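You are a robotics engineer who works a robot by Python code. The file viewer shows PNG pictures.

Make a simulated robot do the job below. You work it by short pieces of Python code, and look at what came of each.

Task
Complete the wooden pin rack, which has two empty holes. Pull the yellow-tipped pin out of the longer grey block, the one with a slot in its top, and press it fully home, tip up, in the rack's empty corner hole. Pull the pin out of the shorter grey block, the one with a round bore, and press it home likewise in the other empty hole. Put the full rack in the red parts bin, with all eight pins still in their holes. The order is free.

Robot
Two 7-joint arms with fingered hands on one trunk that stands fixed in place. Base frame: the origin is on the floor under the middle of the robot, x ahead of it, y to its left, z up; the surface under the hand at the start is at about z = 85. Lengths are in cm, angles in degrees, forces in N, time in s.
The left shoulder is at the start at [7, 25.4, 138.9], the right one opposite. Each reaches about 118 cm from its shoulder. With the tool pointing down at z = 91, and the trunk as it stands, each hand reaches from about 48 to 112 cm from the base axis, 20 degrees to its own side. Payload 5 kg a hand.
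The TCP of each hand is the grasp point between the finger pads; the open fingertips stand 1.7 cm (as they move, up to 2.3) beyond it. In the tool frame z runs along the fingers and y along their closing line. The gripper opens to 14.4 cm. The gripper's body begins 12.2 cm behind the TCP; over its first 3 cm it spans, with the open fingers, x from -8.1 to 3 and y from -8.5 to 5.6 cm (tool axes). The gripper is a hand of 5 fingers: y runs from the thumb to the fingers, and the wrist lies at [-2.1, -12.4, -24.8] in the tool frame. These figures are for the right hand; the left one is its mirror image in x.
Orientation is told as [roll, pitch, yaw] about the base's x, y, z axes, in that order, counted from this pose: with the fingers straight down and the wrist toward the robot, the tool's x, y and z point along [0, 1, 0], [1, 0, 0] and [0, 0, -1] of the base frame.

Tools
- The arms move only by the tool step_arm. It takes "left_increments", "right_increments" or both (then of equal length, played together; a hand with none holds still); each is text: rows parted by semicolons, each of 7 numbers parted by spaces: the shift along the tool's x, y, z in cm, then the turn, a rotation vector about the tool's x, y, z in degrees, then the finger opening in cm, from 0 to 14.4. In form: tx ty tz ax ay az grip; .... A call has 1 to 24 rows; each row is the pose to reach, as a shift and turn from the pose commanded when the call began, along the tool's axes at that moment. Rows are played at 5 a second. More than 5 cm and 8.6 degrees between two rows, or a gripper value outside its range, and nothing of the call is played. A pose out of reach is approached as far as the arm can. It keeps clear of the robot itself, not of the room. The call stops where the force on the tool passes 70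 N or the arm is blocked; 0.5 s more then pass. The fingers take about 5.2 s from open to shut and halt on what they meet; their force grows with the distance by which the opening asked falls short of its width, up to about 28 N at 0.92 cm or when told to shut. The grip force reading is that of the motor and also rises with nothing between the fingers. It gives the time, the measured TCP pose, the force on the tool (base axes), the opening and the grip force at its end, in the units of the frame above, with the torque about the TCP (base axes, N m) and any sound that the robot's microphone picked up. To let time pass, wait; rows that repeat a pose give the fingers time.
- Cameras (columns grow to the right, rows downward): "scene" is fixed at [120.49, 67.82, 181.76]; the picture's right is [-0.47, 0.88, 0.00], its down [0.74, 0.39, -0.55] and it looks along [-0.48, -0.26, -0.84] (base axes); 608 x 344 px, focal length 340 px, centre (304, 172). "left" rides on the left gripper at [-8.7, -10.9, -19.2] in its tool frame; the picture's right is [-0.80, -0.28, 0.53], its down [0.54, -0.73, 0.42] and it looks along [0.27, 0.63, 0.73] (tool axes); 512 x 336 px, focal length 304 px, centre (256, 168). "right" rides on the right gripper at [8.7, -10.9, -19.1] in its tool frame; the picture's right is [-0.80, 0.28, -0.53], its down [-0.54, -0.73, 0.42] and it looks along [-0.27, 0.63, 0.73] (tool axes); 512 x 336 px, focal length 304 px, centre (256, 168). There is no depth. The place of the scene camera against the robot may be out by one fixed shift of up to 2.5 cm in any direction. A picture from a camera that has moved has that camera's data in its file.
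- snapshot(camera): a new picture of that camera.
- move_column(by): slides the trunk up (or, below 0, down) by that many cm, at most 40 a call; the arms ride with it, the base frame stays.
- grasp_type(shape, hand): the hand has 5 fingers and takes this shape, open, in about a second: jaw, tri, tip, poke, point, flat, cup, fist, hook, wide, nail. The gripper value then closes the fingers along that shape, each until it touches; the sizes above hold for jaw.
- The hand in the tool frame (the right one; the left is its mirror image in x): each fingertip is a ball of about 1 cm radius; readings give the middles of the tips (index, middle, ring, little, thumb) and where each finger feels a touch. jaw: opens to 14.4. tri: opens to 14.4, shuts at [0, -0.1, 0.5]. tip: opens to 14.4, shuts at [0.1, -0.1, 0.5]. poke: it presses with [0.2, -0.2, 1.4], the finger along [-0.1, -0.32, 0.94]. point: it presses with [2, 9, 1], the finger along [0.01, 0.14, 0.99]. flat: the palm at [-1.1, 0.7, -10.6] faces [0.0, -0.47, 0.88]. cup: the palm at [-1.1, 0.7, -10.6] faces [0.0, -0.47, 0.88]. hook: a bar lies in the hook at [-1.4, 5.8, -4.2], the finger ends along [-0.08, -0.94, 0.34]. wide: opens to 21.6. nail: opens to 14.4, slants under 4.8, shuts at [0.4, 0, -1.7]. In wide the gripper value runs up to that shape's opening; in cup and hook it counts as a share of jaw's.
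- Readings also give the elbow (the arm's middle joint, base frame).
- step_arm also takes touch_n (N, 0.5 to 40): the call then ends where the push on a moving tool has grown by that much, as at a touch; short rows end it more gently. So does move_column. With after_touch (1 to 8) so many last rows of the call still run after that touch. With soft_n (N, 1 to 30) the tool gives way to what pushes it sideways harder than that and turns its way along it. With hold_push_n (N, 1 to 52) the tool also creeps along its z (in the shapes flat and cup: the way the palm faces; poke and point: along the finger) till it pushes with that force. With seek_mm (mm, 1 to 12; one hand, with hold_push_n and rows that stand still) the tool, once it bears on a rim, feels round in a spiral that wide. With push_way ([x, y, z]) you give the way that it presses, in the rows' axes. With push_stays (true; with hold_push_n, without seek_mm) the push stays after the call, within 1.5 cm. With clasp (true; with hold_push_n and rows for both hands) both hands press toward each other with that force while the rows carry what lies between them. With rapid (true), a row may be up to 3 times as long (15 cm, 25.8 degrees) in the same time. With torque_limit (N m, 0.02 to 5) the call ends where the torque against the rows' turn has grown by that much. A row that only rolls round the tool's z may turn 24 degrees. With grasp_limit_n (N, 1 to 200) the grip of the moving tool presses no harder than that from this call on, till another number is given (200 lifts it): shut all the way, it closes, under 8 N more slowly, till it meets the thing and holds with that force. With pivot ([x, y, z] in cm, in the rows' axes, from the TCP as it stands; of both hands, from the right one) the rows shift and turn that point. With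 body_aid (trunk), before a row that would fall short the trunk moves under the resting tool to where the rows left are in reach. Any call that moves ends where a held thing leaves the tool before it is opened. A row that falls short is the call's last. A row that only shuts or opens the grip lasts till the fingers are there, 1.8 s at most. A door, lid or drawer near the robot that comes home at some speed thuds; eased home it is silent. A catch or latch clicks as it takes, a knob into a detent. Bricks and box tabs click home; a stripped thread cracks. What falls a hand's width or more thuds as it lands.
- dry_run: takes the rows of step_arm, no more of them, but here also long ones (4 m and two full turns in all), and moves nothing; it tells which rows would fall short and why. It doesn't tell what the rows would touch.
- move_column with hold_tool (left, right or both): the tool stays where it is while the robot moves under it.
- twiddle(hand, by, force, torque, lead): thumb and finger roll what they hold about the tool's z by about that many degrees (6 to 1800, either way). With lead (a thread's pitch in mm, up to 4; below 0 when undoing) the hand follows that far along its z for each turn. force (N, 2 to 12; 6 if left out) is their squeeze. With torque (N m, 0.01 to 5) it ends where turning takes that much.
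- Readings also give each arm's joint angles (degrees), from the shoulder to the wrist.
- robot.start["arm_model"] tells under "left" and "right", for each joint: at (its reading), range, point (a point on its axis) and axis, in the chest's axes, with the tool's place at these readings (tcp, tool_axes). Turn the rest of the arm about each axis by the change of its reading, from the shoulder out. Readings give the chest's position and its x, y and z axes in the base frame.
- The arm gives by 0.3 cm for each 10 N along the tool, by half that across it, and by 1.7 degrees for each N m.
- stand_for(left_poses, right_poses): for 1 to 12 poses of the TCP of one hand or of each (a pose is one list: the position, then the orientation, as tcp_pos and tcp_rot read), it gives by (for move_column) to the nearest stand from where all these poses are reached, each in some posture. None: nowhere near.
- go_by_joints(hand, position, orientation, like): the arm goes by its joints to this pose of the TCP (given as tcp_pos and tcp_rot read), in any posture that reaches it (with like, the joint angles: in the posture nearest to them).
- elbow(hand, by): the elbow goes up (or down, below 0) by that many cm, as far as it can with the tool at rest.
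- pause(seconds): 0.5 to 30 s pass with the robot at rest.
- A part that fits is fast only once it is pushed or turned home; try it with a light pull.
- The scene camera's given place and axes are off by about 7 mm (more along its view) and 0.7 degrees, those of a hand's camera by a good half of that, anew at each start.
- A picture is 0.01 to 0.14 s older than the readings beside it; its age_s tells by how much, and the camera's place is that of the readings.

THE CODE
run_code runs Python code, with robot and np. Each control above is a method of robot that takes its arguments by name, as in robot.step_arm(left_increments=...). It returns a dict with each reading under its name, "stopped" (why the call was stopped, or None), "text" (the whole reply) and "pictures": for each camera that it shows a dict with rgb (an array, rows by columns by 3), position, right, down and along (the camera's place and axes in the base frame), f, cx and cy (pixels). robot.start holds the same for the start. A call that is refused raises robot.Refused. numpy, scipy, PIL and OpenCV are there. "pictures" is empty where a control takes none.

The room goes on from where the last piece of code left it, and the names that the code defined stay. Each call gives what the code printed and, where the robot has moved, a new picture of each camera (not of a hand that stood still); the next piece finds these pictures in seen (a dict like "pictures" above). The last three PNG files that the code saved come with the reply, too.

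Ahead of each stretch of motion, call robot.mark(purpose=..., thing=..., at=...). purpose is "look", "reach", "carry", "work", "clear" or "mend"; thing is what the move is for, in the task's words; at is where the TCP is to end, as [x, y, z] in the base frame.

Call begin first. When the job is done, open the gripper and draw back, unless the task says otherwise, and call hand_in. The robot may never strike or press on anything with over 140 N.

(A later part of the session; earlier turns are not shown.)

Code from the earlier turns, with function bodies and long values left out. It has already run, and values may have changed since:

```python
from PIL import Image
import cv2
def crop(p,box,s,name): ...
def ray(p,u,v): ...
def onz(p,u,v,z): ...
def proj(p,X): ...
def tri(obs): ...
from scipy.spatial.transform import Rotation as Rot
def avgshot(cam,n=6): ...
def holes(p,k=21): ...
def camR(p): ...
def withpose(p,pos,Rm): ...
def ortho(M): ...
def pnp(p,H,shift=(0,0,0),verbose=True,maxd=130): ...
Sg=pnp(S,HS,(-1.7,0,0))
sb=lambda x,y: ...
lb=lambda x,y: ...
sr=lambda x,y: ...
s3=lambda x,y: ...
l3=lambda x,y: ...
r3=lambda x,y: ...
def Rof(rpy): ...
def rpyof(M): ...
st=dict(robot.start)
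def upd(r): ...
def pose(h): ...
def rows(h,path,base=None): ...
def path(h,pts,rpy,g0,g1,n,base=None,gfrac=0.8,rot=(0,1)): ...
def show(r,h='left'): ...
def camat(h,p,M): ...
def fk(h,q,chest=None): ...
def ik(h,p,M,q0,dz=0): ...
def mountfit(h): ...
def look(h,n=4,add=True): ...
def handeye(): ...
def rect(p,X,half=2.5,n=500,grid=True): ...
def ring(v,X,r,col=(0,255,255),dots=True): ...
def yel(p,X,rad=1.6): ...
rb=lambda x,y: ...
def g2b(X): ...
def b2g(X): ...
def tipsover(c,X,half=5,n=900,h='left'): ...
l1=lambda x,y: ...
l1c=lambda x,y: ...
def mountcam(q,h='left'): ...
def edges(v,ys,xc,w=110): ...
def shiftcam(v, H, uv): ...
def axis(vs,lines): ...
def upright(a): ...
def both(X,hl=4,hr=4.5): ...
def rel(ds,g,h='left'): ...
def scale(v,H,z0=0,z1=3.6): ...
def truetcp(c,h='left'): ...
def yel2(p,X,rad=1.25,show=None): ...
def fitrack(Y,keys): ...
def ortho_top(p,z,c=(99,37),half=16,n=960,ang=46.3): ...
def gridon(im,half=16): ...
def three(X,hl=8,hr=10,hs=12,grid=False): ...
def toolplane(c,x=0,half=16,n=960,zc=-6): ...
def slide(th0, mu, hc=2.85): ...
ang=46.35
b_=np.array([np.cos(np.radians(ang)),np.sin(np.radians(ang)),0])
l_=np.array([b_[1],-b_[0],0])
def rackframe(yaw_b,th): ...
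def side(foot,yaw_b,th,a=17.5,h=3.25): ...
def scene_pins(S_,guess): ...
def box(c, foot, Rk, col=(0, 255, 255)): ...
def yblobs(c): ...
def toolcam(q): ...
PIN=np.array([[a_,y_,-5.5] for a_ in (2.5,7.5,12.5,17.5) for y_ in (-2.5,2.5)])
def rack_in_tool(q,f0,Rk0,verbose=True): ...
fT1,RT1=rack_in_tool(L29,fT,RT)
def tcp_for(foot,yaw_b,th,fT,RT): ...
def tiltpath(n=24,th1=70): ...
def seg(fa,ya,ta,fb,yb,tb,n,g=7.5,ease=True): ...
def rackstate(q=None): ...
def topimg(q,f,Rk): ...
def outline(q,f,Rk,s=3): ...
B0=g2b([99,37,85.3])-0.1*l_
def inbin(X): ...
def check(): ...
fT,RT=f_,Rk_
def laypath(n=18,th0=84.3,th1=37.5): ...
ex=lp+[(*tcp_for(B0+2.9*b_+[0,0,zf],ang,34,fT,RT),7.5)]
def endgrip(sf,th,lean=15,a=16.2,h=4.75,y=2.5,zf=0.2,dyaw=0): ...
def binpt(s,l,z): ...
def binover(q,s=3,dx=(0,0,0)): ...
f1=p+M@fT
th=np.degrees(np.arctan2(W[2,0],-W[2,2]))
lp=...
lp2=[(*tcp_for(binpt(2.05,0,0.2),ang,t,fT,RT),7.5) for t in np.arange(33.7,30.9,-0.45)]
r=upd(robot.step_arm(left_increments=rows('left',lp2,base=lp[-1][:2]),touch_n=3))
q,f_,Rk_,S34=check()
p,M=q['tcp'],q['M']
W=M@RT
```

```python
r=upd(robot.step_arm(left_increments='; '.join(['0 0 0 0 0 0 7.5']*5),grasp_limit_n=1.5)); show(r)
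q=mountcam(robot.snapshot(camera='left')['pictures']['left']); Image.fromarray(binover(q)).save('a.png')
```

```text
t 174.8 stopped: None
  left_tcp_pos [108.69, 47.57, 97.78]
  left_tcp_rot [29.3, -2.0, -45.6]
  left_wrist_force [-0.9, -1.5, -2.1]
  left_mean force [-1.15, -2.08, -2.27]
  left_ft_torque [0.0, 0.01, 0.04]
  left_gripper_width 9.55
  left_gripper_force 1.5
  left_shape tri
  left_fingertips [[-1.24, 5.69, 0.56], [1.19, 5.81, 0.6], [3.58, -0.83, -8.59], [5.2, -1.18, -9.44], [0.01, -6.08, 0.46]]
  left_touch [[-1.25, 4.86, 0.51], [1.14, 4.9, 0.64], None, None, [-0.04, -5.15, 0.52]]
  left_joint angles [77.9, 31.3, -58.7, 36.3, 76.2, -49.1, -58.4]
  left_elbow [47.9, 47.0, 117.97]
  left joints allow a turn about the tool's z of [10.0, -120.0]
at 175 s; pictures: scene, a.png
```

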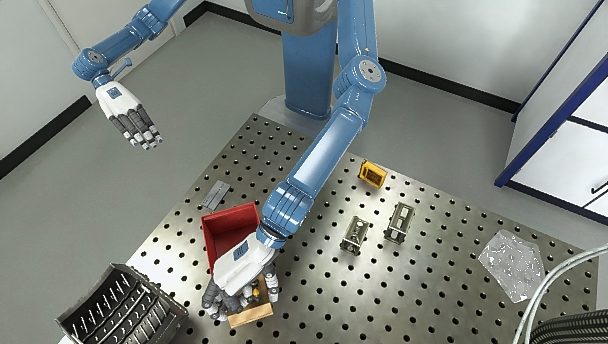

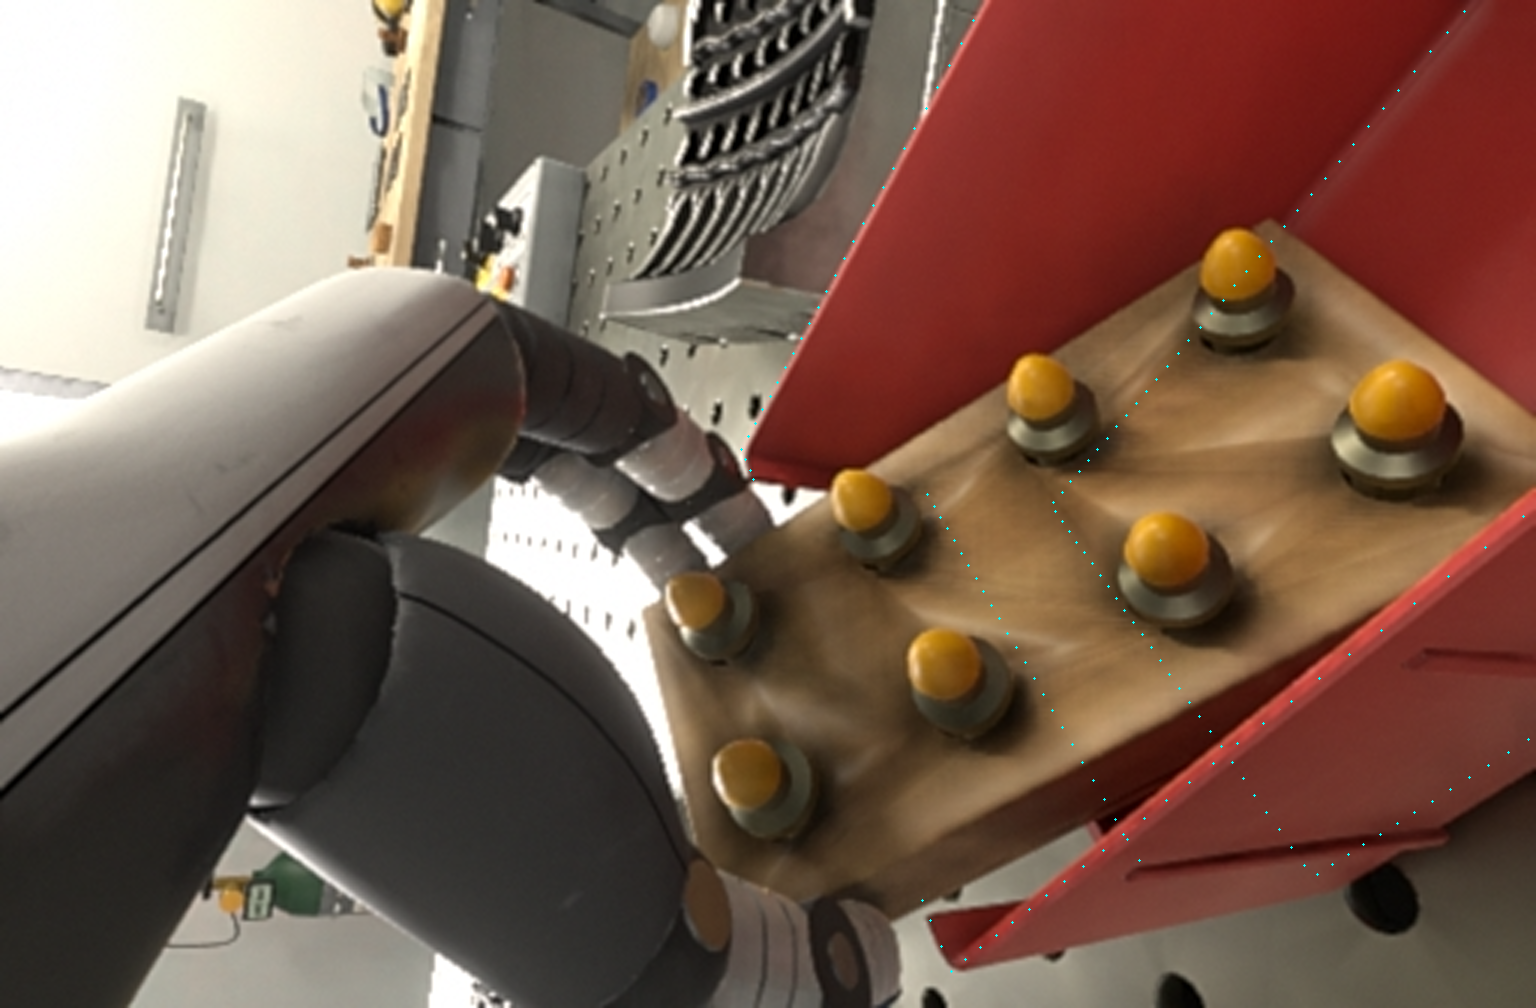

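```python
print(pose('left'))
from PIL import Image
s=avgshot('scene',6); l=avgshot('left',4)
Image.fromarray(np.clip(s['rgb'],0,255).astype(np.uint8)).resize((1216,688),Image.LANCZOS).save('s.png')
Image.fromarray(np.clip(l['rgb'],0,255).astype(np.uint8)).resize((1024,672),Image.LANCZOS).save('l.png')
```

```text
(array([108.69,  47.57,  97.78]), array([[ 0.61,  0.7 ,  0.37],
       [ 0.62, -0.71,  0.32],
       [ 0.49,  0.03, -0.87]]))
at 175 s; pictures: s.png, l.png
```

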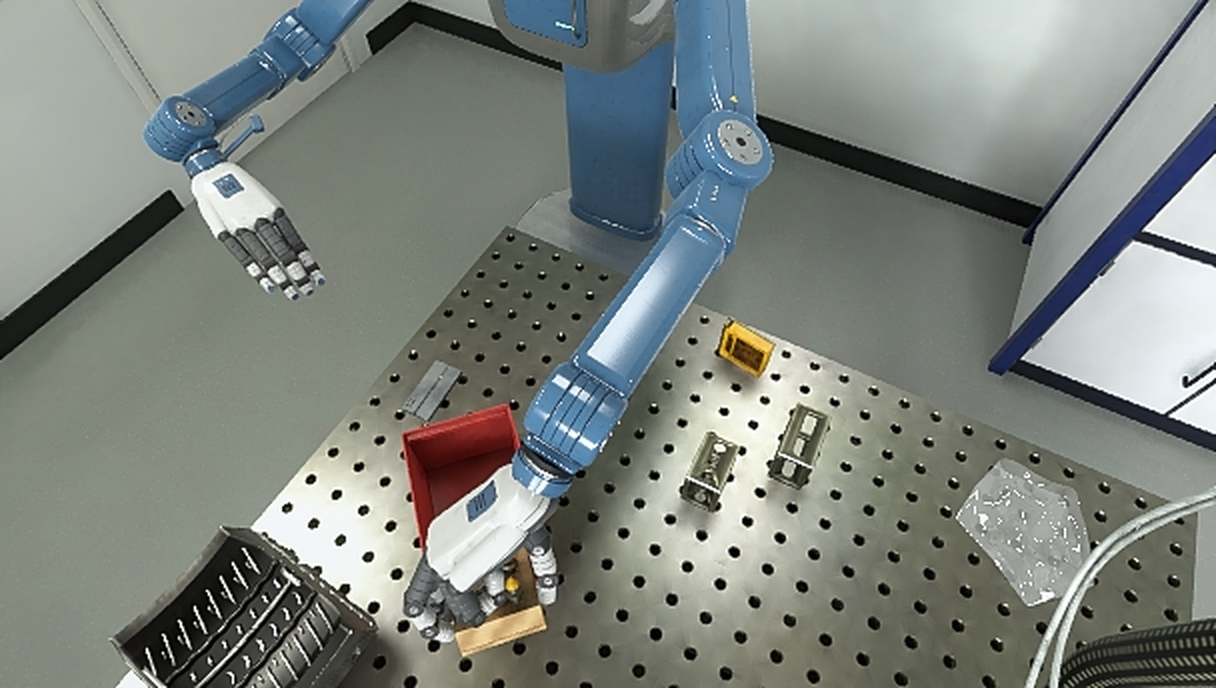

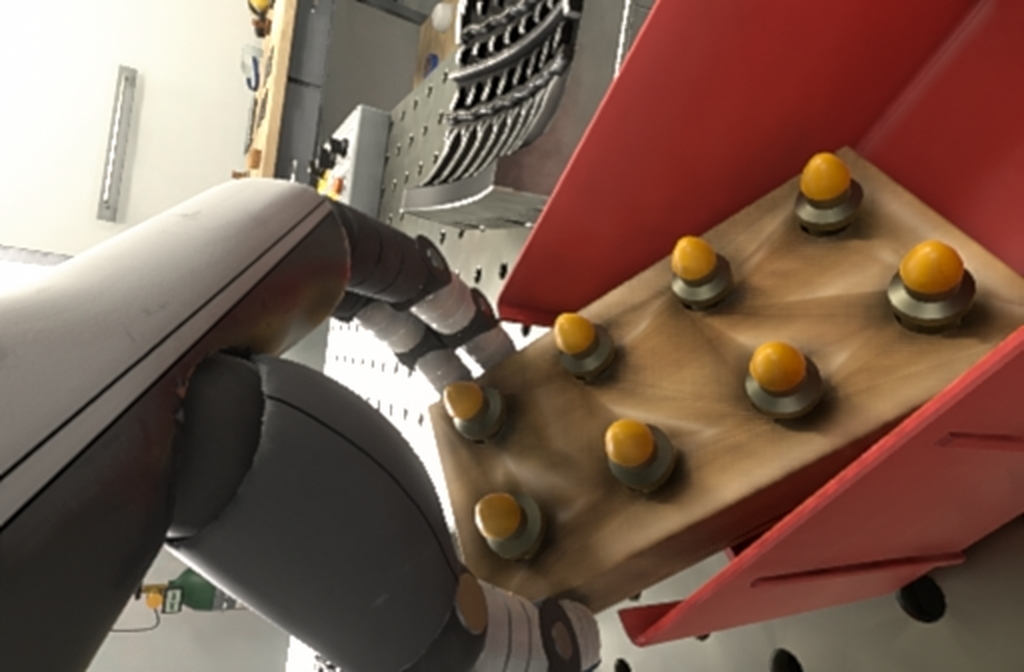

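```python
p,M=pose('left'); K=rackframe(ang,33.5)
robot.mark(purpose='carry',thing='full pin rack',at=list(p-0.15*K[:,0]))
r=upd(robot.step_arm(left_increments=rel([-0.08*K[:,0],-0.15*K[:,0],-0.15*K[:,0],-0.15*K[:,0],-0.15*K[:,0]],7.5),grasp_limit_n=1))
show(r); print(r['text'][-900:])
out=check()
```

```text
t 176.0 stopped: None
  left_tcp_pos [108.62, 47.55, 97.81]
  left_tcp_rot [29.3, -2.0, -45.6]
  left_wrist_force [0.1, 0.0, -1.3]
  left_mean force [0.22, -0.46, -1.57]
  left_ft_torque [0.03, 0.02, 0.02]
  left_gripper_width 9.56
  left_gripper_force 1.5
  left_shape tri
  left_fingertips [[-1.19, 5.71, 0.52], [1.17, 5.69, 0.59], [3.54, -0.97, -8.16], [5.13, -1.12, -9.1], [0.01, -6.08, 0.46]]
  left_touch [[-1.2, 4.9, 0.42], [1.2, 4.76, 0.45], None, None, [0.03, -5.12, 0.4]]
  left_joint angles [77.8, 31.4, -58.8, 36.6, 76.0, -49.0, -58.1]
  left_elbow [47.89, 47.19, 118.0]
  left joints allow a turn about the tool's z of [10.0, -120.0]
 [0.01, -6.08, 0.46]]
left_touch: [[-1.2, 4.9, 0.42], [1.2, 4.76, 0.45], -, -, [0.03, -5.12, 0.4]]
left_joint angles: [77.8, 31.4, -58.8, 36.6, 76.0, -49.0, -58.1]
left_elbow: [47.89, 47.19, 118.0]
right_tcp_pos: [75.87, -18.08, 88.11]
right_tcp_rot: [-0.3, -19.9, 72.1]
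right_wrist_force: [-0.1, 0.7, 0.1]
right_mean force: [0.21, 0.13, -0.08]
right_ft_torque: [-0.01, -0.06, -0.03]
right_gripper_width: 14.41
right_gripper_force: 0.0
right_shape: jaw
right_fingertips: [[0.87, 8.13, 0.49], [-1.59, 8.19, 0.6], [-3.98, 8.24, -0.02], [-6.05, 8.02, -2.68], [0.01, -8.27, 0.32]]
right_joint angles: [36.2, 37.9, -27.8, 92.6, 90.2, -68.4, -48.8]
right_elbow: [31.74, -52.72, 96.09]
left joints allow a turn about the tool's z of: [10.0, -120.0]
trunk travel left (down, up): [-34.6, 59.4]
chest position: [0.84, 0.12, 124.83]
chest axes: [[1.0, 0.0, -0.0069], [0.0, 1.0, -0.0004], [0.0069, 0.0004, 1.0]]
n 8 shift [-0.38  0.09  0.43] turn [ 0.09  2.74 -0.27] res [ 2.9 -0.   0.3  0.2 -1.  -3.5 -0.   0.6  0.6 -0.2 -0.   0.2 -0.   0.8 -1.9  0.8]
foot [99.76 38.2  85.06] pitch 33.4 yaw 46.9 roll 0.1
touch in rack [array([16.47,  4.98, -3.48]), array([18.86,  4.89, -3.28]), array([17.85, -5.  , -2.89])]
foot in bin [ 1.97  0.25 -0.02] tcp [14.68  0.21 12.62]
at 176 s; pictures: scene, a.png, b.png
```

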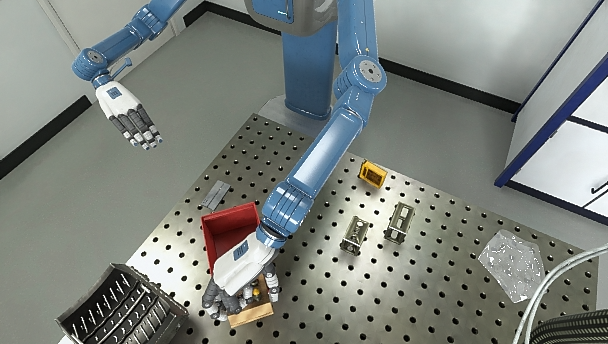

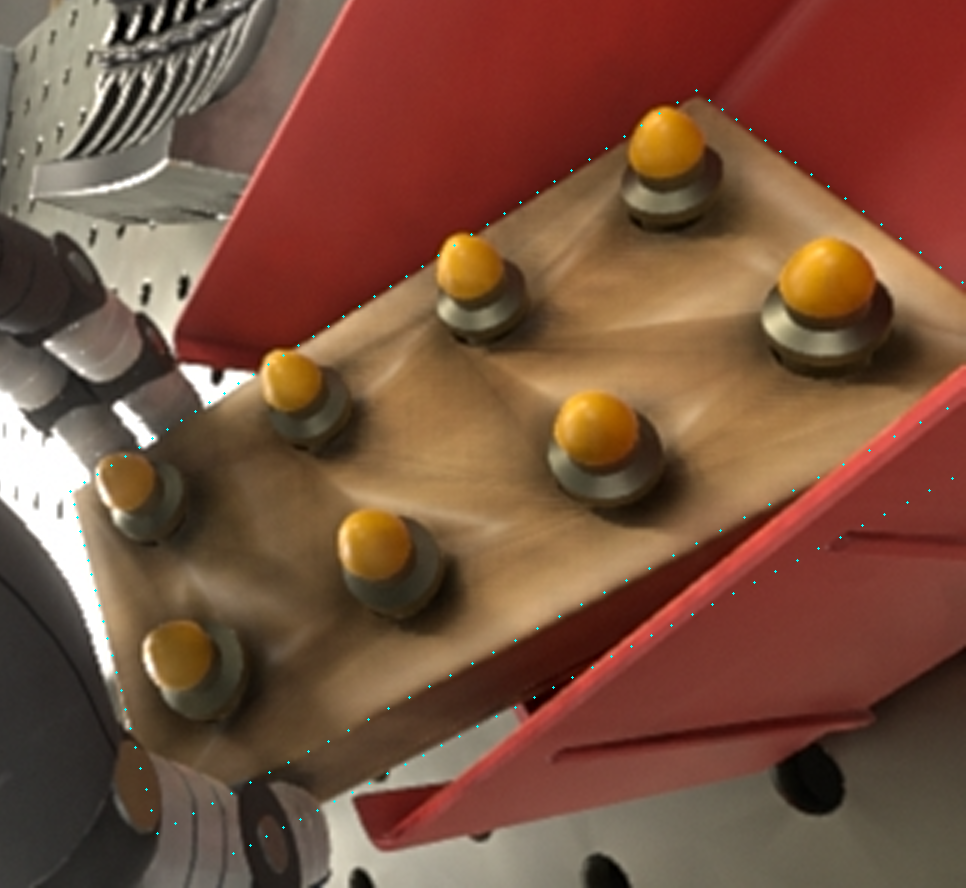

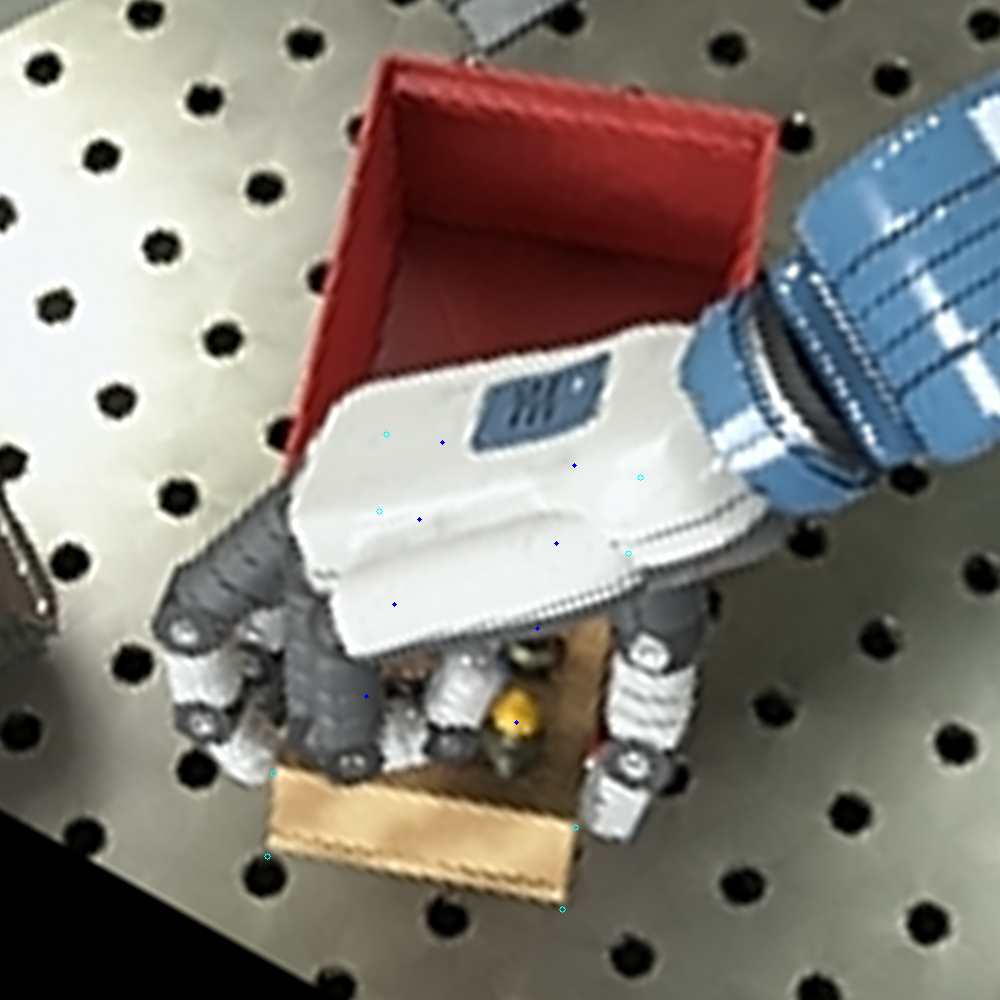

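```python
p,M=pose('left')
robot.mark(purpose='clear',thing='full pin rack',at=list(p))
r=upd(robot.step_arm(left_increments=rel([[0,0,0]]*2,[10.2,11.0])))
show(r)
q=mountcam(avgshot('left',3))
f_,Rk_=rack_in_tool(q,fT1,RT1); W=q['M']@Rk_; fw=q['tcp']+q['M']@(f_+Rk_@[0.2,0,0])
print('foot',inbin(fw),'pitch',np.degrees(np.arctan2(W[2,0],-W[2,2])).round(1))
Image.fromarray(binover(q)).save('a.png')
```

```text
t 178.0 stopped: None
  left_tcp_pos [108.52, 47.37, 97.68]
  left_tcp_rot [29.3, -2.6, -45.5]
  left_wrist_force [-0.2, 0.9, 0.1]
  left_mean force [0.2, 0.01, -0.31]
  left_ft_torque [0.02, 0.03, 0.03]
  left_gripper_width 10.92
  left_gripper_force 0.0
  left_shape tri
  left_fingertips [[-1.16, 6.52, 0.71], [1.27, 6.41, 0.53], [3.51, -0.96, -7.89], [5.11, -1.23, -8.83], [0.01, -6.7, 0.37]]
  left_joint angles [77.6, 31.6, -58.5, 36.8, 76.4, -48.9, -58.2]
  left_elbow [47.61, 47.25, 117.52]
  left joints allow a turn about the tool's z of [10.0, -120.0]
n 6 shift [1.74 0.02 1.01] turn [-0.08 -4.41  0.19] res [-0.5 -2.3  1.4  0.5  0.6 -0.1  0.   0.  -0.3  0.9 -0.6  0.4]
foot [2.5  0.17 2.14] pitch 26.1
at 178 s; pictures: scene, left, a.png
```

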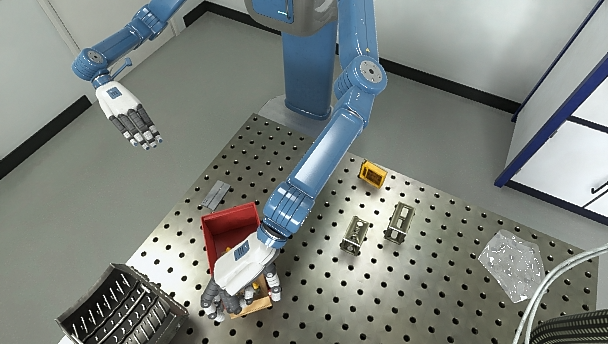

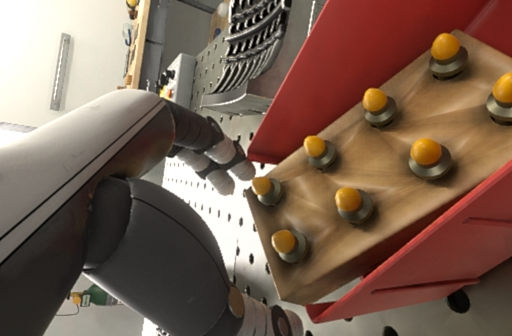

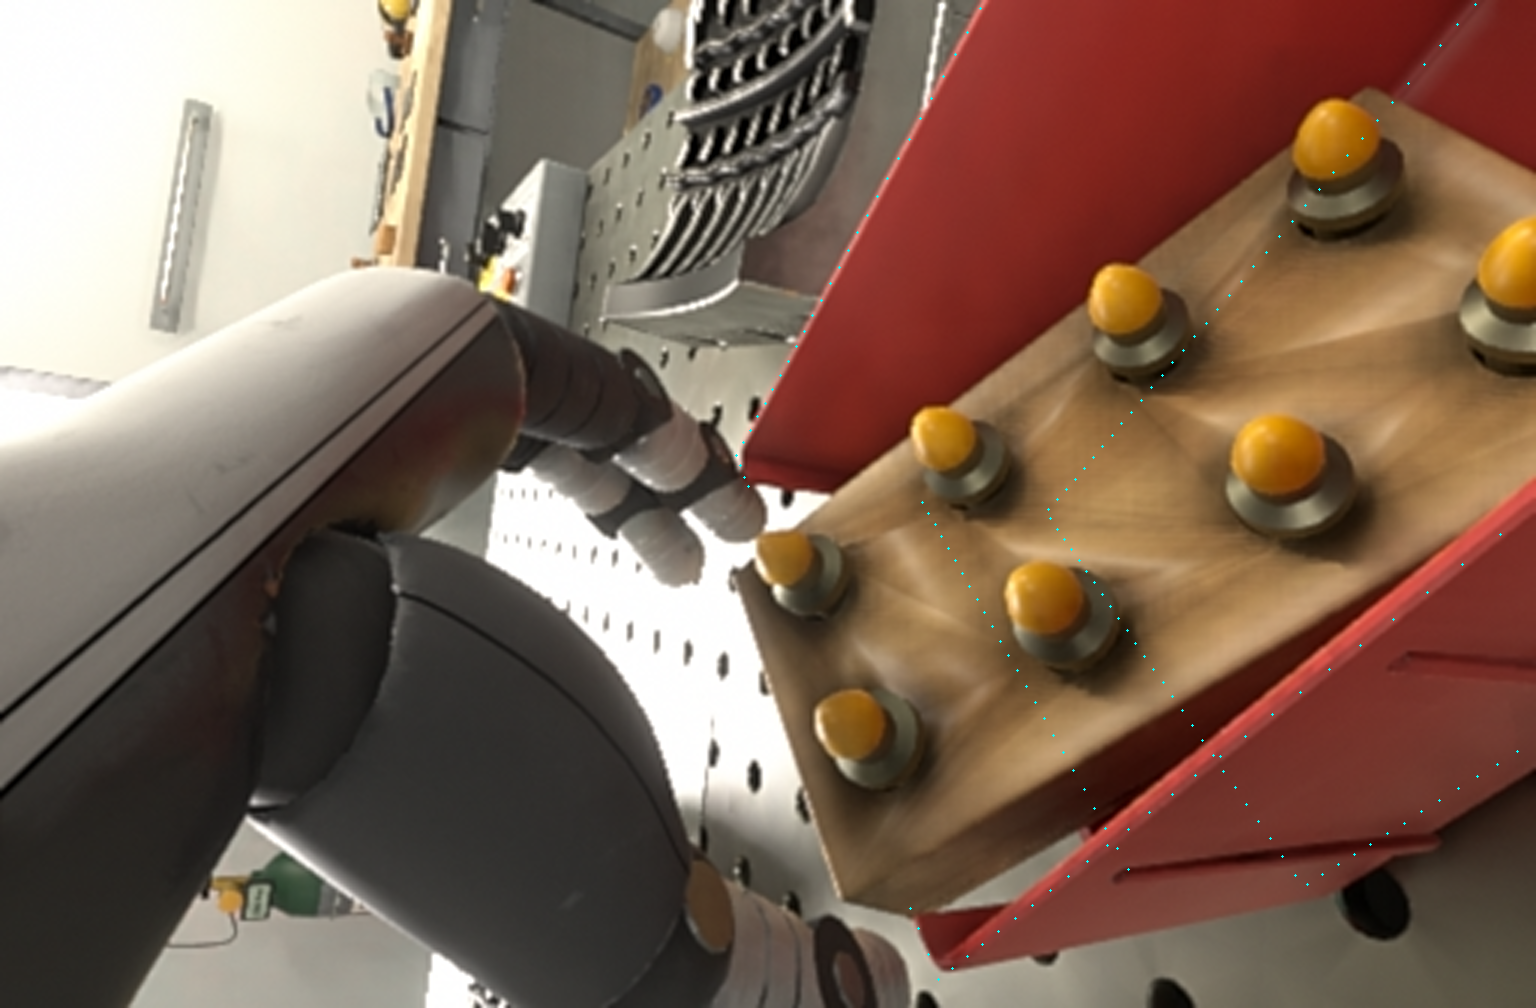

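```python
print(PIN)
q=mountcam(avgshot('left',3))
def guess(q,sf,th):
    K=rackframe(ang,th); fw=B0+sf*b_+0.2*l_+[0,0,0.1]
    return q['M'].T@(fw-q['tcp']), q['M'].T@K
for sf in (1,0,-0.5,-1,-2):
    th=np.degrees(np.arctan2(6.15,11.35-sf))
    try:
        f_,Rk_=rack_in_tool(q,*guess(q,sf,th)); W=q['M']@Rk_; fw=q['tcp']+q['M']@(f_+Rk_@[0.2,0,0])
        print(sf,th,'foot',inbin(fw),'pitch',np.degrees(np.arctan2(W[2,0],-W[2,2])).round(1))
    except Exception as e: print(sf,e)
```

```text
[[ 2.5 -2.5 -5.5]
 [ 2.5  2.5 -5.5]
 [ 7.5 -2.5 -5.5]
 [ 7.5  2.5 -5.5]
 [12.5 -2.5 -5.5]
 [12.5  2.5 -5.5]
 [17.5 -2.5 -5.5]
 [17.5  2.5 -5.5]]
n 0 shift [0. 0. 0.] turn [0. 0. 0.] res []
1 30.71890426402918 foot [1.17 0.2  0.2 ] pitch 30.7
n 8 shift [-1.93  0.02  0.08] turn [-0.2  -3.09 -0.26] res [ 9.4  0.   0.1  0.5 -2.2 -2.8  0.1  0.6 -0.2 -0.6 -0.2  0.2  0.2  0.3  0.   0.7]
0 28.45105914502867 foot [-2.03  0.3  -0.04] pitch 25.4
n 8 shift [-1.54  0.02  0.04] turn [-0.21 -2.07 -0.25] res [ 9.4  0.   0.1  0.5 -2.2 -2.8  0.1  0.6 -0.2 -0.6 -0.2  0.2  0.2  0.3  0.   0.7]
-0.5 27.42874122167758 foot [-2.03  0.3  -0.04] pitch 25.4
n 8 shift [-1.14  0.02  0.  ] turn [-0.21 -1.11 -0.25] res [ 9.4  0.   0.1  0.5 -2.2 -2.8  0.1  0.6 -0.2 -0.6 -0.2  0.2  0.2  0.3  0.   0.7]
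-1 26.472189379112567 foot [-2.03  0.3  -0.04] pitch 25.4
n 8 shift [-0.32  0.02 -0.07] turn [-0.21  0.62 -0.25] res [ 9.4  0.   0.1  0.5 -2.2 -2.8  0.1  0.6 -0.2 -0.6 -0.2  0.2  0.2  0.3  0.   0.7]
-2 24.7343025290525 foot [-2.03  0.3  -0.04] pitch 25.4
at 178 s; pictures: none, as the robot has not moved
```

```python
sf0,th0=-2.03,25.2
Pg,Mg=endgrip(sf0,th0,y=2.8,zf=0.05); K=rackframe(ang,th0); nrm=-K[:,2]
print('grip',Pg,inbin(Pg),rpyof(Mg))
Ph=Pg+3.2*nrm
p,M=pose('left')
pth=path('left',[p+[0,0,7]+0.3*b_,Ph+6.5*nrm+1.0*b_,Ph],rpyof(Mg),11,9.3,24,gfrac=1,rot=(0.2,0.92))
# re-time: smooth rotation of its own
def retime(pth,M0,M1,i0,i1,g0,g1):
    rv=Rot.from_matrix(M0.T@M1).as_rotvec(); out=[]; n=len(pth)
    w=np.zeros(n); w[i0:i1]=np.minimum(1,np.minimum(np.arange(1,i1-i0+1),np.arange(i1-i0,0,-1))/3); w=np.cumsum(w)/w.sum()
    return [(pp[0],M0@Rot.from_rotvec(rv*s).as_matrix(),g0+(g1-g0)*s) for pp,s in zip(pth,w)]
pth=retime(pth,M,Mg,6,22,11,9.3)
F0=B0+sf0*b_+0.3*l_+[0,0,0.05]
for pp,MM,g in pth:
    d=(g+2.24)/2
    T=[pp+MM@np.array(t) for t in ([-1.2,d-.15,0.6],[1.2,d-.15,0.6],[0,-d-.15,0.4])]
    print(inbin(pp).round(1),[ (inbin(t).round(1).tolist(), round(float(-(K.T@(t-F0))[2]-3.75),1)) for t in T])
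rw=rows('left',pth)
print(robot.dry_run(left_increments=rw)['text'])
```

```text
grip [107.68  42.81  96.43] [10.61  2.8  11.25] [  0.   -10.2   46.35]
[14.5  0.3 12.5] [([13.5, 6.7, 11.7], 0.2), ([15.6, 6.8, 12.9], 0.4), ([14.9, -6.5, 11.9], -0.2)]
[14.5  0.3 12.7] [([13.5, 6.7, 11.9], 0.3), ([15.6, 6.8, 13.1], 0.5), ([14.9, -6.5, 12.1], -0.1)]
[14.5  0.3 13. ] [([13.5, 6.7, 12.2], 0.6), ([15.6, 6.8, 13.3], 0.8), ([14.9, -6.5, 12.3], 0.2)]
[14.5  0.3 13.4] [([13.5, 6.8, 12.5], 0.9), ([15.6, 6.8, 13.7], 1.1), ([14.9, -6.5, 12.7], 0.5)]
[14.4  0.3 13.8] [([13.5, 6.8, 13.0], 1.4), ([15.6, 6.8, 14.2], 1.5), ([14.9, -6.4, 13.2], 0.9)]
[14.4  0.3 14.4] [([13.4, 6.8, 13.6], 1.9), ([15.5, 6.8, 14.7], 2.1), ([14.8, -6.4, 13.7], 1.5)]
[14.2  0.4 15. ] [([13.5, 6.9, 14.3], 2.5), ([15.6, 6.8, 15.4], 2.7), ([14.4, -6.3, 14.3], 2.1)]
[14.   0.5 15.7] [([13.7, 7.0, 15.1], 3.1), ([15.8, 6.7, 16.2], 3.3), ([13.7, -6.2, 14.8], 2.9)]
[13.7  0.6 16.3] [([14.1, 7.1, 16.0], 3.8), ([16.2, 6.6, 17.0], 3.9), ([12.6, -5.9, 15.2], 3.7)]
[13.2  0.8 17. ] [([14.3, 7.1, 16.8], 4.5), ([16.3, 6.3, 17.8], 4.5), ([11.5, -5.5, 15.7], 4.6)]
[12.6  1.  17.5] [([14.4, 7.1, 17.6], 5.1), ([16.3, 6.1, 18.5], 5.1), ([10.2, -4.9, 16.1], 5.5)]
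[12.   1.3 17.9] [([14.3, 7.1, 18.1], 5.7), ([16.2, 5.9, 19.0], 5.6), ([8.9, -4.2, 16.4], 6.3)]
[11.2  1.6 18.2] [([14.1, 7.1, 18.5], 6.0), ([15.9, 5.6, 19.2], 6.0), ([7.6, -3.5, 16.5], 7.0)]
[10.4  1.9 18.1] [([13.9, 7.0, 18.5], 6.2), ([15.5, 5.3, 19.2], 6.1), ([6.3, -2.6, 16.4], 7.5)]
[ 9.8  2.2 17.8] [([13.7, 6.8, 18.3], 6.1), ([15.1, 5.0, 18.9], 6.0), ([5.2, -1.8, 16.0], 7.6)]
[ 9.3  2.4 17.3] [([13.7, 6.6, 17.8], 5.6), ([14.9, 4.6, 18.3], 5.5), ([4.4, -0.9, 15.5], 7.5)]
[ 9.1  2.6 16.6] [([13.8, 6.2, 17.2], 5.0), ([14.8, 4.0, 17.6], 4.9), ([3.8, -0.1, 14.8], 7.2)]
[ 9.   2.7 16. ] [([14.1, 5.7, 16.6], 4.4), ([14.8, 3.5, 16.8], 4.3), ([3.5, 0.7, 14.3], 6.8)]
[ 9.   2.8 15.5] [([14.3, 5.2, 16.0], 3.7), ([14.8, 2.8, 16.2], 3.7), ([3.3, 1.4, 13.8], 6.4)]
[ 9.   2.8 15. ] [([14.6, 4.6, 15.5], 3.1), ([14.8, 2.2, 15.6], 3.1), ([3.3, 2.1, 13.4], 6.1)]
[ 9.1  2.8 14.6] [([14.7, 4.2, 15.1], 2.7), ([14.8, 1.8, 15.1], 2.7), ([3.4, 2.6, 13.1], 5.8)]
[ 9.2  2.8 14.4] [([14.8, 4.0, 14.8], 2.4), ([14.8, 1.6, 14.8], 2.4), ([3.4, 2.8, 12.9], 5.6)]
[ 9.2  2.8 14.2] [([14.9, 4.0, 14.6], 2.2), ([14.9, 1.6, 14.6], 2.2), ([3.5, 2.8, 12.8], 5.4)]
[ 9.2  2.8 14.1] [([14.9, 4.0, 14.5], 2.2), ([14.9, 1.6, 14.5], 2.2), ([3.5, 2.8, 12.7], 5.3)]
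every row is in reach
left fingertips at the last pose, as now bent (base frame): [[112.2, 45.8, 99.9], [110.5, 47.5, 99.9], [102.7, 42.6, 106.9], [101.3, 43.5, 107.7], [102.4, 37.2, 97.7]]
at 178 s; pictures: scene
```

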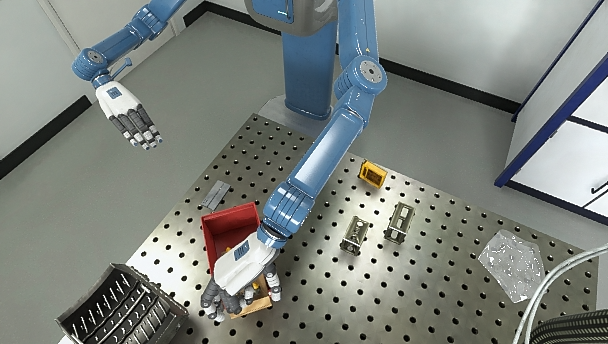

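```python
robot.mark(purpose='reach',thing='full pin rack',at=list(Pg))
r=upd(robot.step_arm(left_increments=rw)); show(r)
q=mountcam(avgshot('left',4)); print('tcp err',inbin(q['tcp'])-inbin(Ph))
Image.fromarray(binover(q)).save('a.png')
S_=withpose(avgshot('scene',4),Sg['position'],camR(Sg))
Image.fromarray(box(rect(S_,b2g(B0+6*b_)+[0,0,9],16,1000),b2g(F0),K)['rgb']).save('b.png')
```

```text
t 183.8 stopped: None
  left_tcp_pos [106.97, 41.97, 99.26]
  left_tcp_rot [0.2, -10.3, 46.3]
  left_wrist_force [0.5, -0.3, 0.4]
  left_ft_torque [-0.02, -0.01, 0.0]
  left_gripper_width 9.27
  left_gripper_force 0.0
  left_shape tri
  left_fingertips [[-1.19, 5.69, 0.53], [1.21, 5.81, 0.61], [3.51, -0.96, -7.89], [5.11, -1.23, -8.83], [0.01, -5.89, 0.33]]
  left_joint angles [78.9, 22.7, -62.9, 43.4, 23.6, -75.9, 65.7]
  left_elbow [50.92, 40.47, 117.82]
  left joints allow a turn about the tool's z of [80.0, -20.0]
tcp err [ 0.26  0.06 -0.07]
at 184 s; pictures: scene, left, a.png, b.png
```

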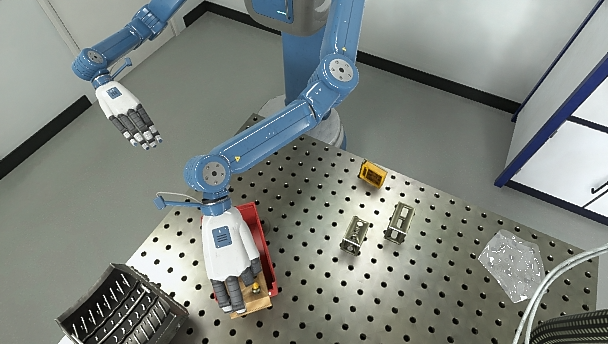

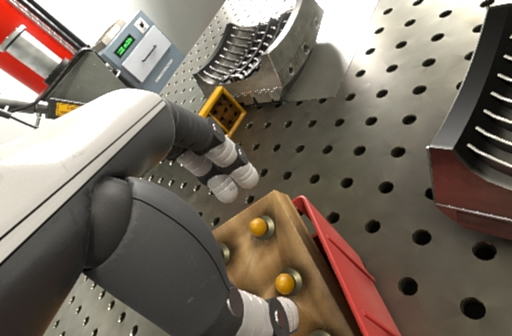

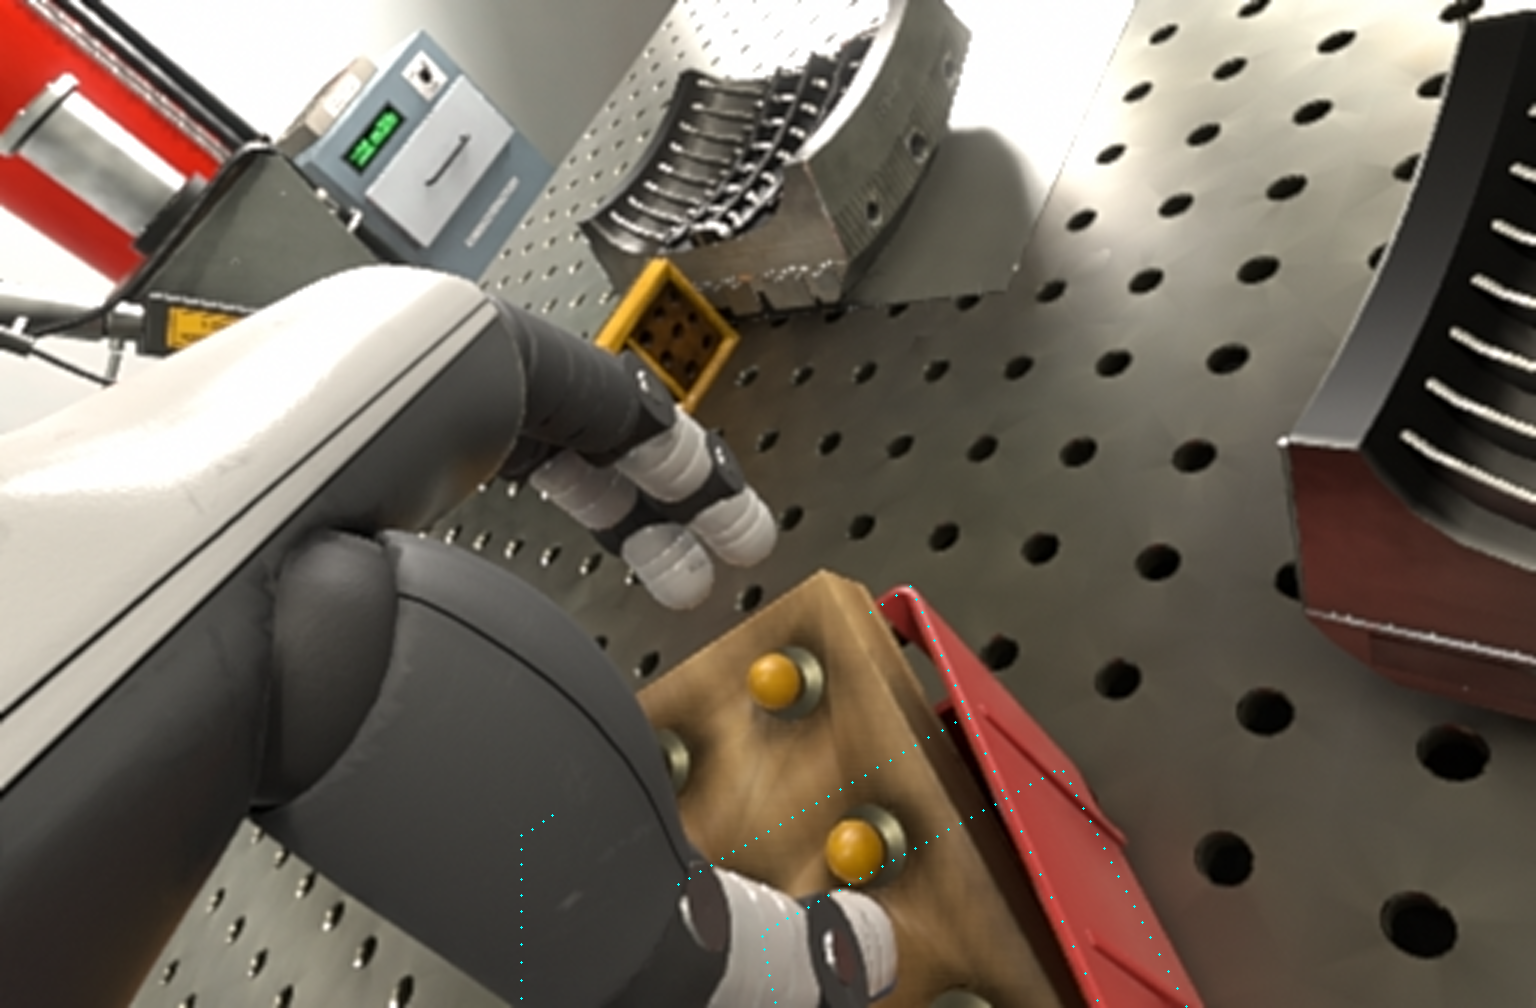

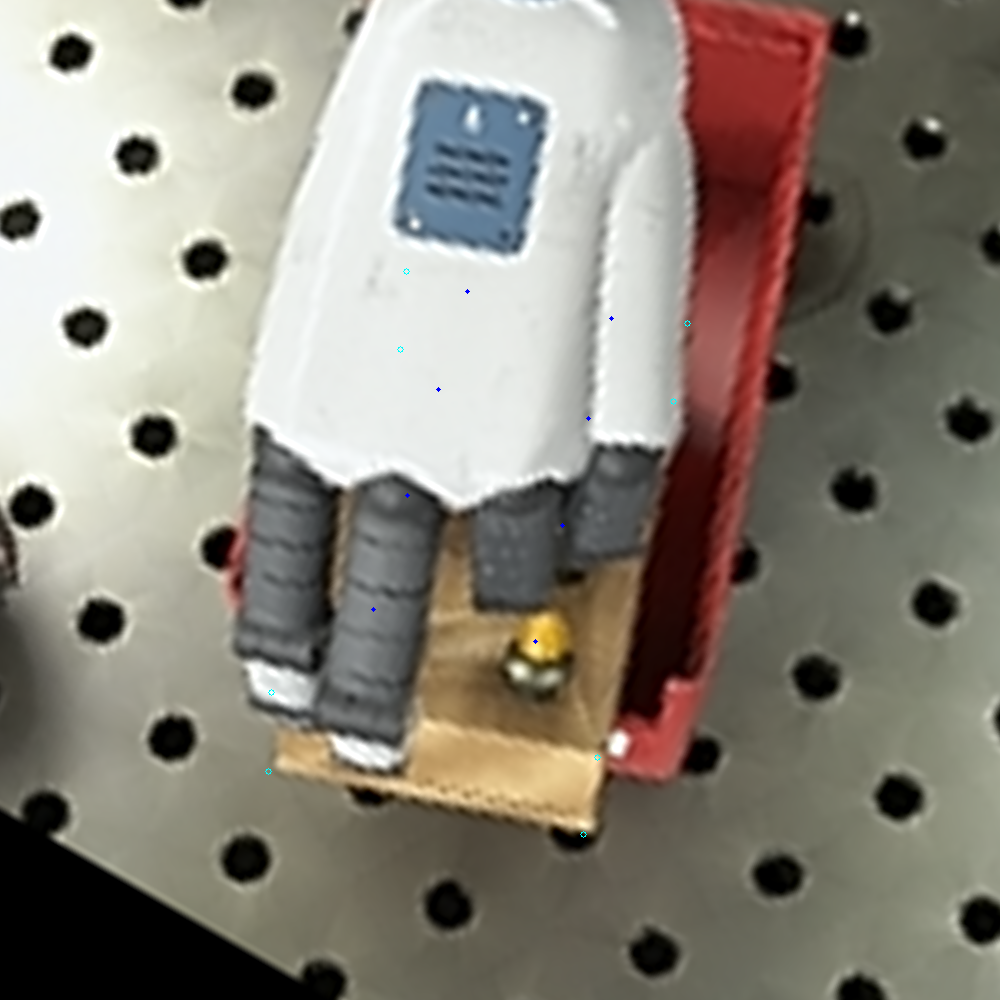

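```python
qh=q
f_,Rk_=q['M'].T@(F0-q['tcp']), q['M'].T@K
c=toolcam(q); Bl=yblobs(q); print(Bl); print(proj(c,f_+PIN@Rk_.T))
def ov(q,f,Rk,s=7,win=(190,130,400,336)):
    im=cv2.resize(np.clip(q['rgb'],0,255).astype(np.uint8),None,fx=s,fy=s,interpolation=cv2.INTER_CUBIC); c=toolcam(q)
    for e in ([(a,5,-h) for a in np.arange(5,20.1,0.5) for h in (3.72,0)]+[(20,y,-3.72) for y in np.arange(-5,5.1,0.5)]):
        u=proj(c,f+Rk@np.array(e))*s; cv2.circle(im,(int(u[0]),int(u[1])),2,(0,255,255),-1)
    for e in PIN:
        u=proj(c,f+Rk@e)*s; cv2.circle(im,(int(u[0]),int(u[1])),3,(0,0,255),-1)
        for t in np.arange(0,6.28,0.3):
            u=proj(c,f+Rk@[e[0]+1.0*np.cos(t),e[1]+1.0*np.sin(t),-4.35])*s; cv2.circle(im,(int(u[0]),int(u[1])),1,(0,0,255),-1)
    for t in st['left_fingertips']:
        u=proj(c,np.array(t))*s; cv2.circle(im,(int(u[0]),int(u[1])),4,(255,0,255),-1)
    return im[win[1]*s:win[3]*s,win[0]*s:win[2]*s]
Image.fromarray(ov(q,f_,Rk_,6)).save('a.png')
print([ (Rk_.T@(np.array(t)-f_)).round(2) for t in st['left_fingertips']])
```

```text
[[221.96 105.23 774.  ]
 [ 63.93 108.86 137.  ]
 [225.   128.15  60.  ]
 [258.32 227.73 206.  ]
 [285.32 283.89 294.  ]]
[[294.49 455.21]
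 [358.07 431.11]
 [262.79 376.37]
 [318.41 349.91]
 [236.34 310.6 ]
 [285.67 282.89]
 [213.94 254.89]
 [258.2  226.64]]
[array([21.77,  3.76, -5.79]), array([21.87,  1.36, -5.69]), array([ 17.53,  -0.91, -15.66]), array([ 17.52,  -2.51, -16.64]), array([10.63,  2.55, -8.98])]
at 184 s; pictures: a.png
```

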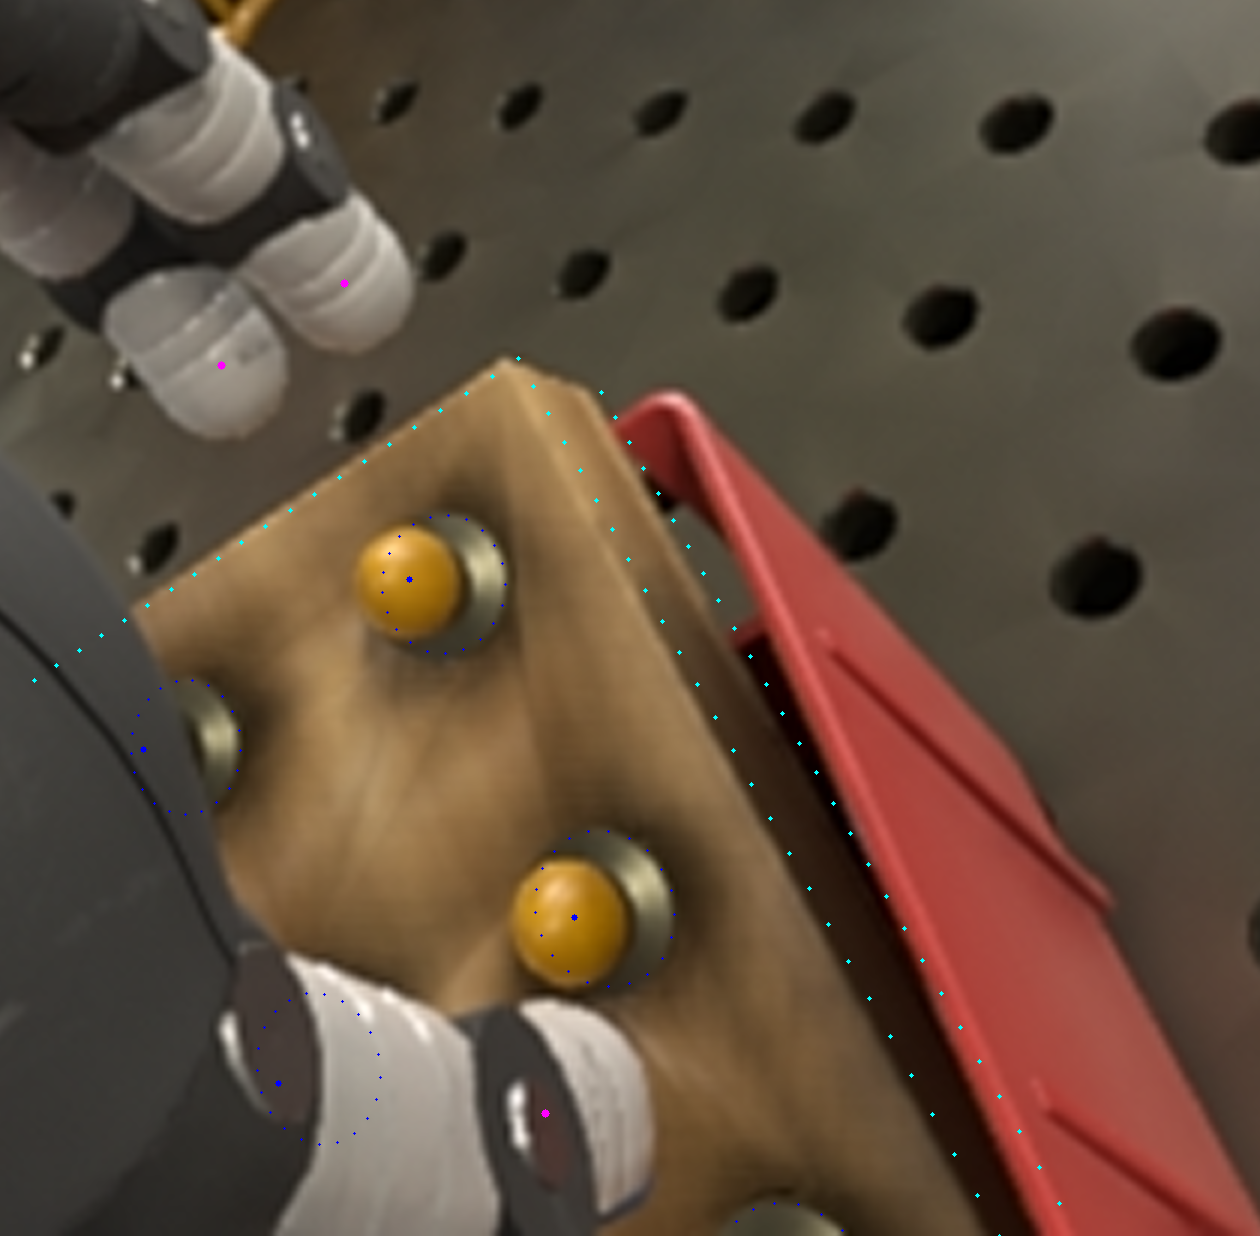

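```python
p,M=pose('left'); d=K@np.array([-0.3,-0.08,3.33])
robot.mark(purpose='reach',thing='full pin rack',at=list(p+d))
ss=[0.12,0.32,0.55,0.76,0.92,1.0]
ds=[K@np.array([-0.3*min(1,2.2*s),-0.08*min(1,2.2*s),3.33*s]) for s in ss]
r=upd(robot.step_arm(left_increments=rel(ds,9.3),touch_n=4,grasp_limit_n=200)); show(r)
q=mountcam(avgshot('left',3)); f_,Rk_=q['M'].T@(F0-q['tcp']), q['M'].T@K
print([ (Rk_.T@(np.array(t)-f_)).round(2) for t in st['left_fingertips']])
print(yblobs(q)); print(proj(toolcam(q),f_+PIN@Rk_.T)[[5,7]])
Image.fromarray(ov(q,f_,Rk_,6)).save('a.png')
```

```text
t 185.7 stopped: None
  left_tcp_pos [107.5, 42.7, 95.97]
  left_tcp_rot [0.2, -10.3, 46.3]
  left_wrist_force [-0.2, -0.1, 0.2]
  left_ft_torque [0.02, -0.02, 0.01]
  left_gripper_width 9.26
  left_gripper_force 0.1
  left_shape tri
  left_fingertips [[-1.19, 5.69, 0.53], [1.21, 5.81, 0.61], [3.51, -0.96, -7.89], [5.11, -1.23, -8.83], [0.01, -5.89, 0.33]]
  left_joint angles [77.7, 21.3, -62.7, 39.0, 22.8, -72.0, 65.6]
  left_elbow [51.28, 39.46, 116.7]
  left joints allow a turn about the tool's z of [70.0, -10.0]
[array([21.18,  3.63, -2.44]), array([21.28,  1.23, -2.34]), array([ 16.92,  -1.04, -12.3 ]), array([ 16.9 ,  -2.64, -13.29]), array([10.04,  2.43, -5.62])]
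[[ 210.81   99.1  1081.  ]
 [  56.13  103.26  414.  ]
 [ 237.6   220.47  270.  ]
 [ 265.47  282.85  340.  ]]
[[265.97 279.29]
 [237.17 216.74]]
at 186 s; pictures: scene, left, a.png
```

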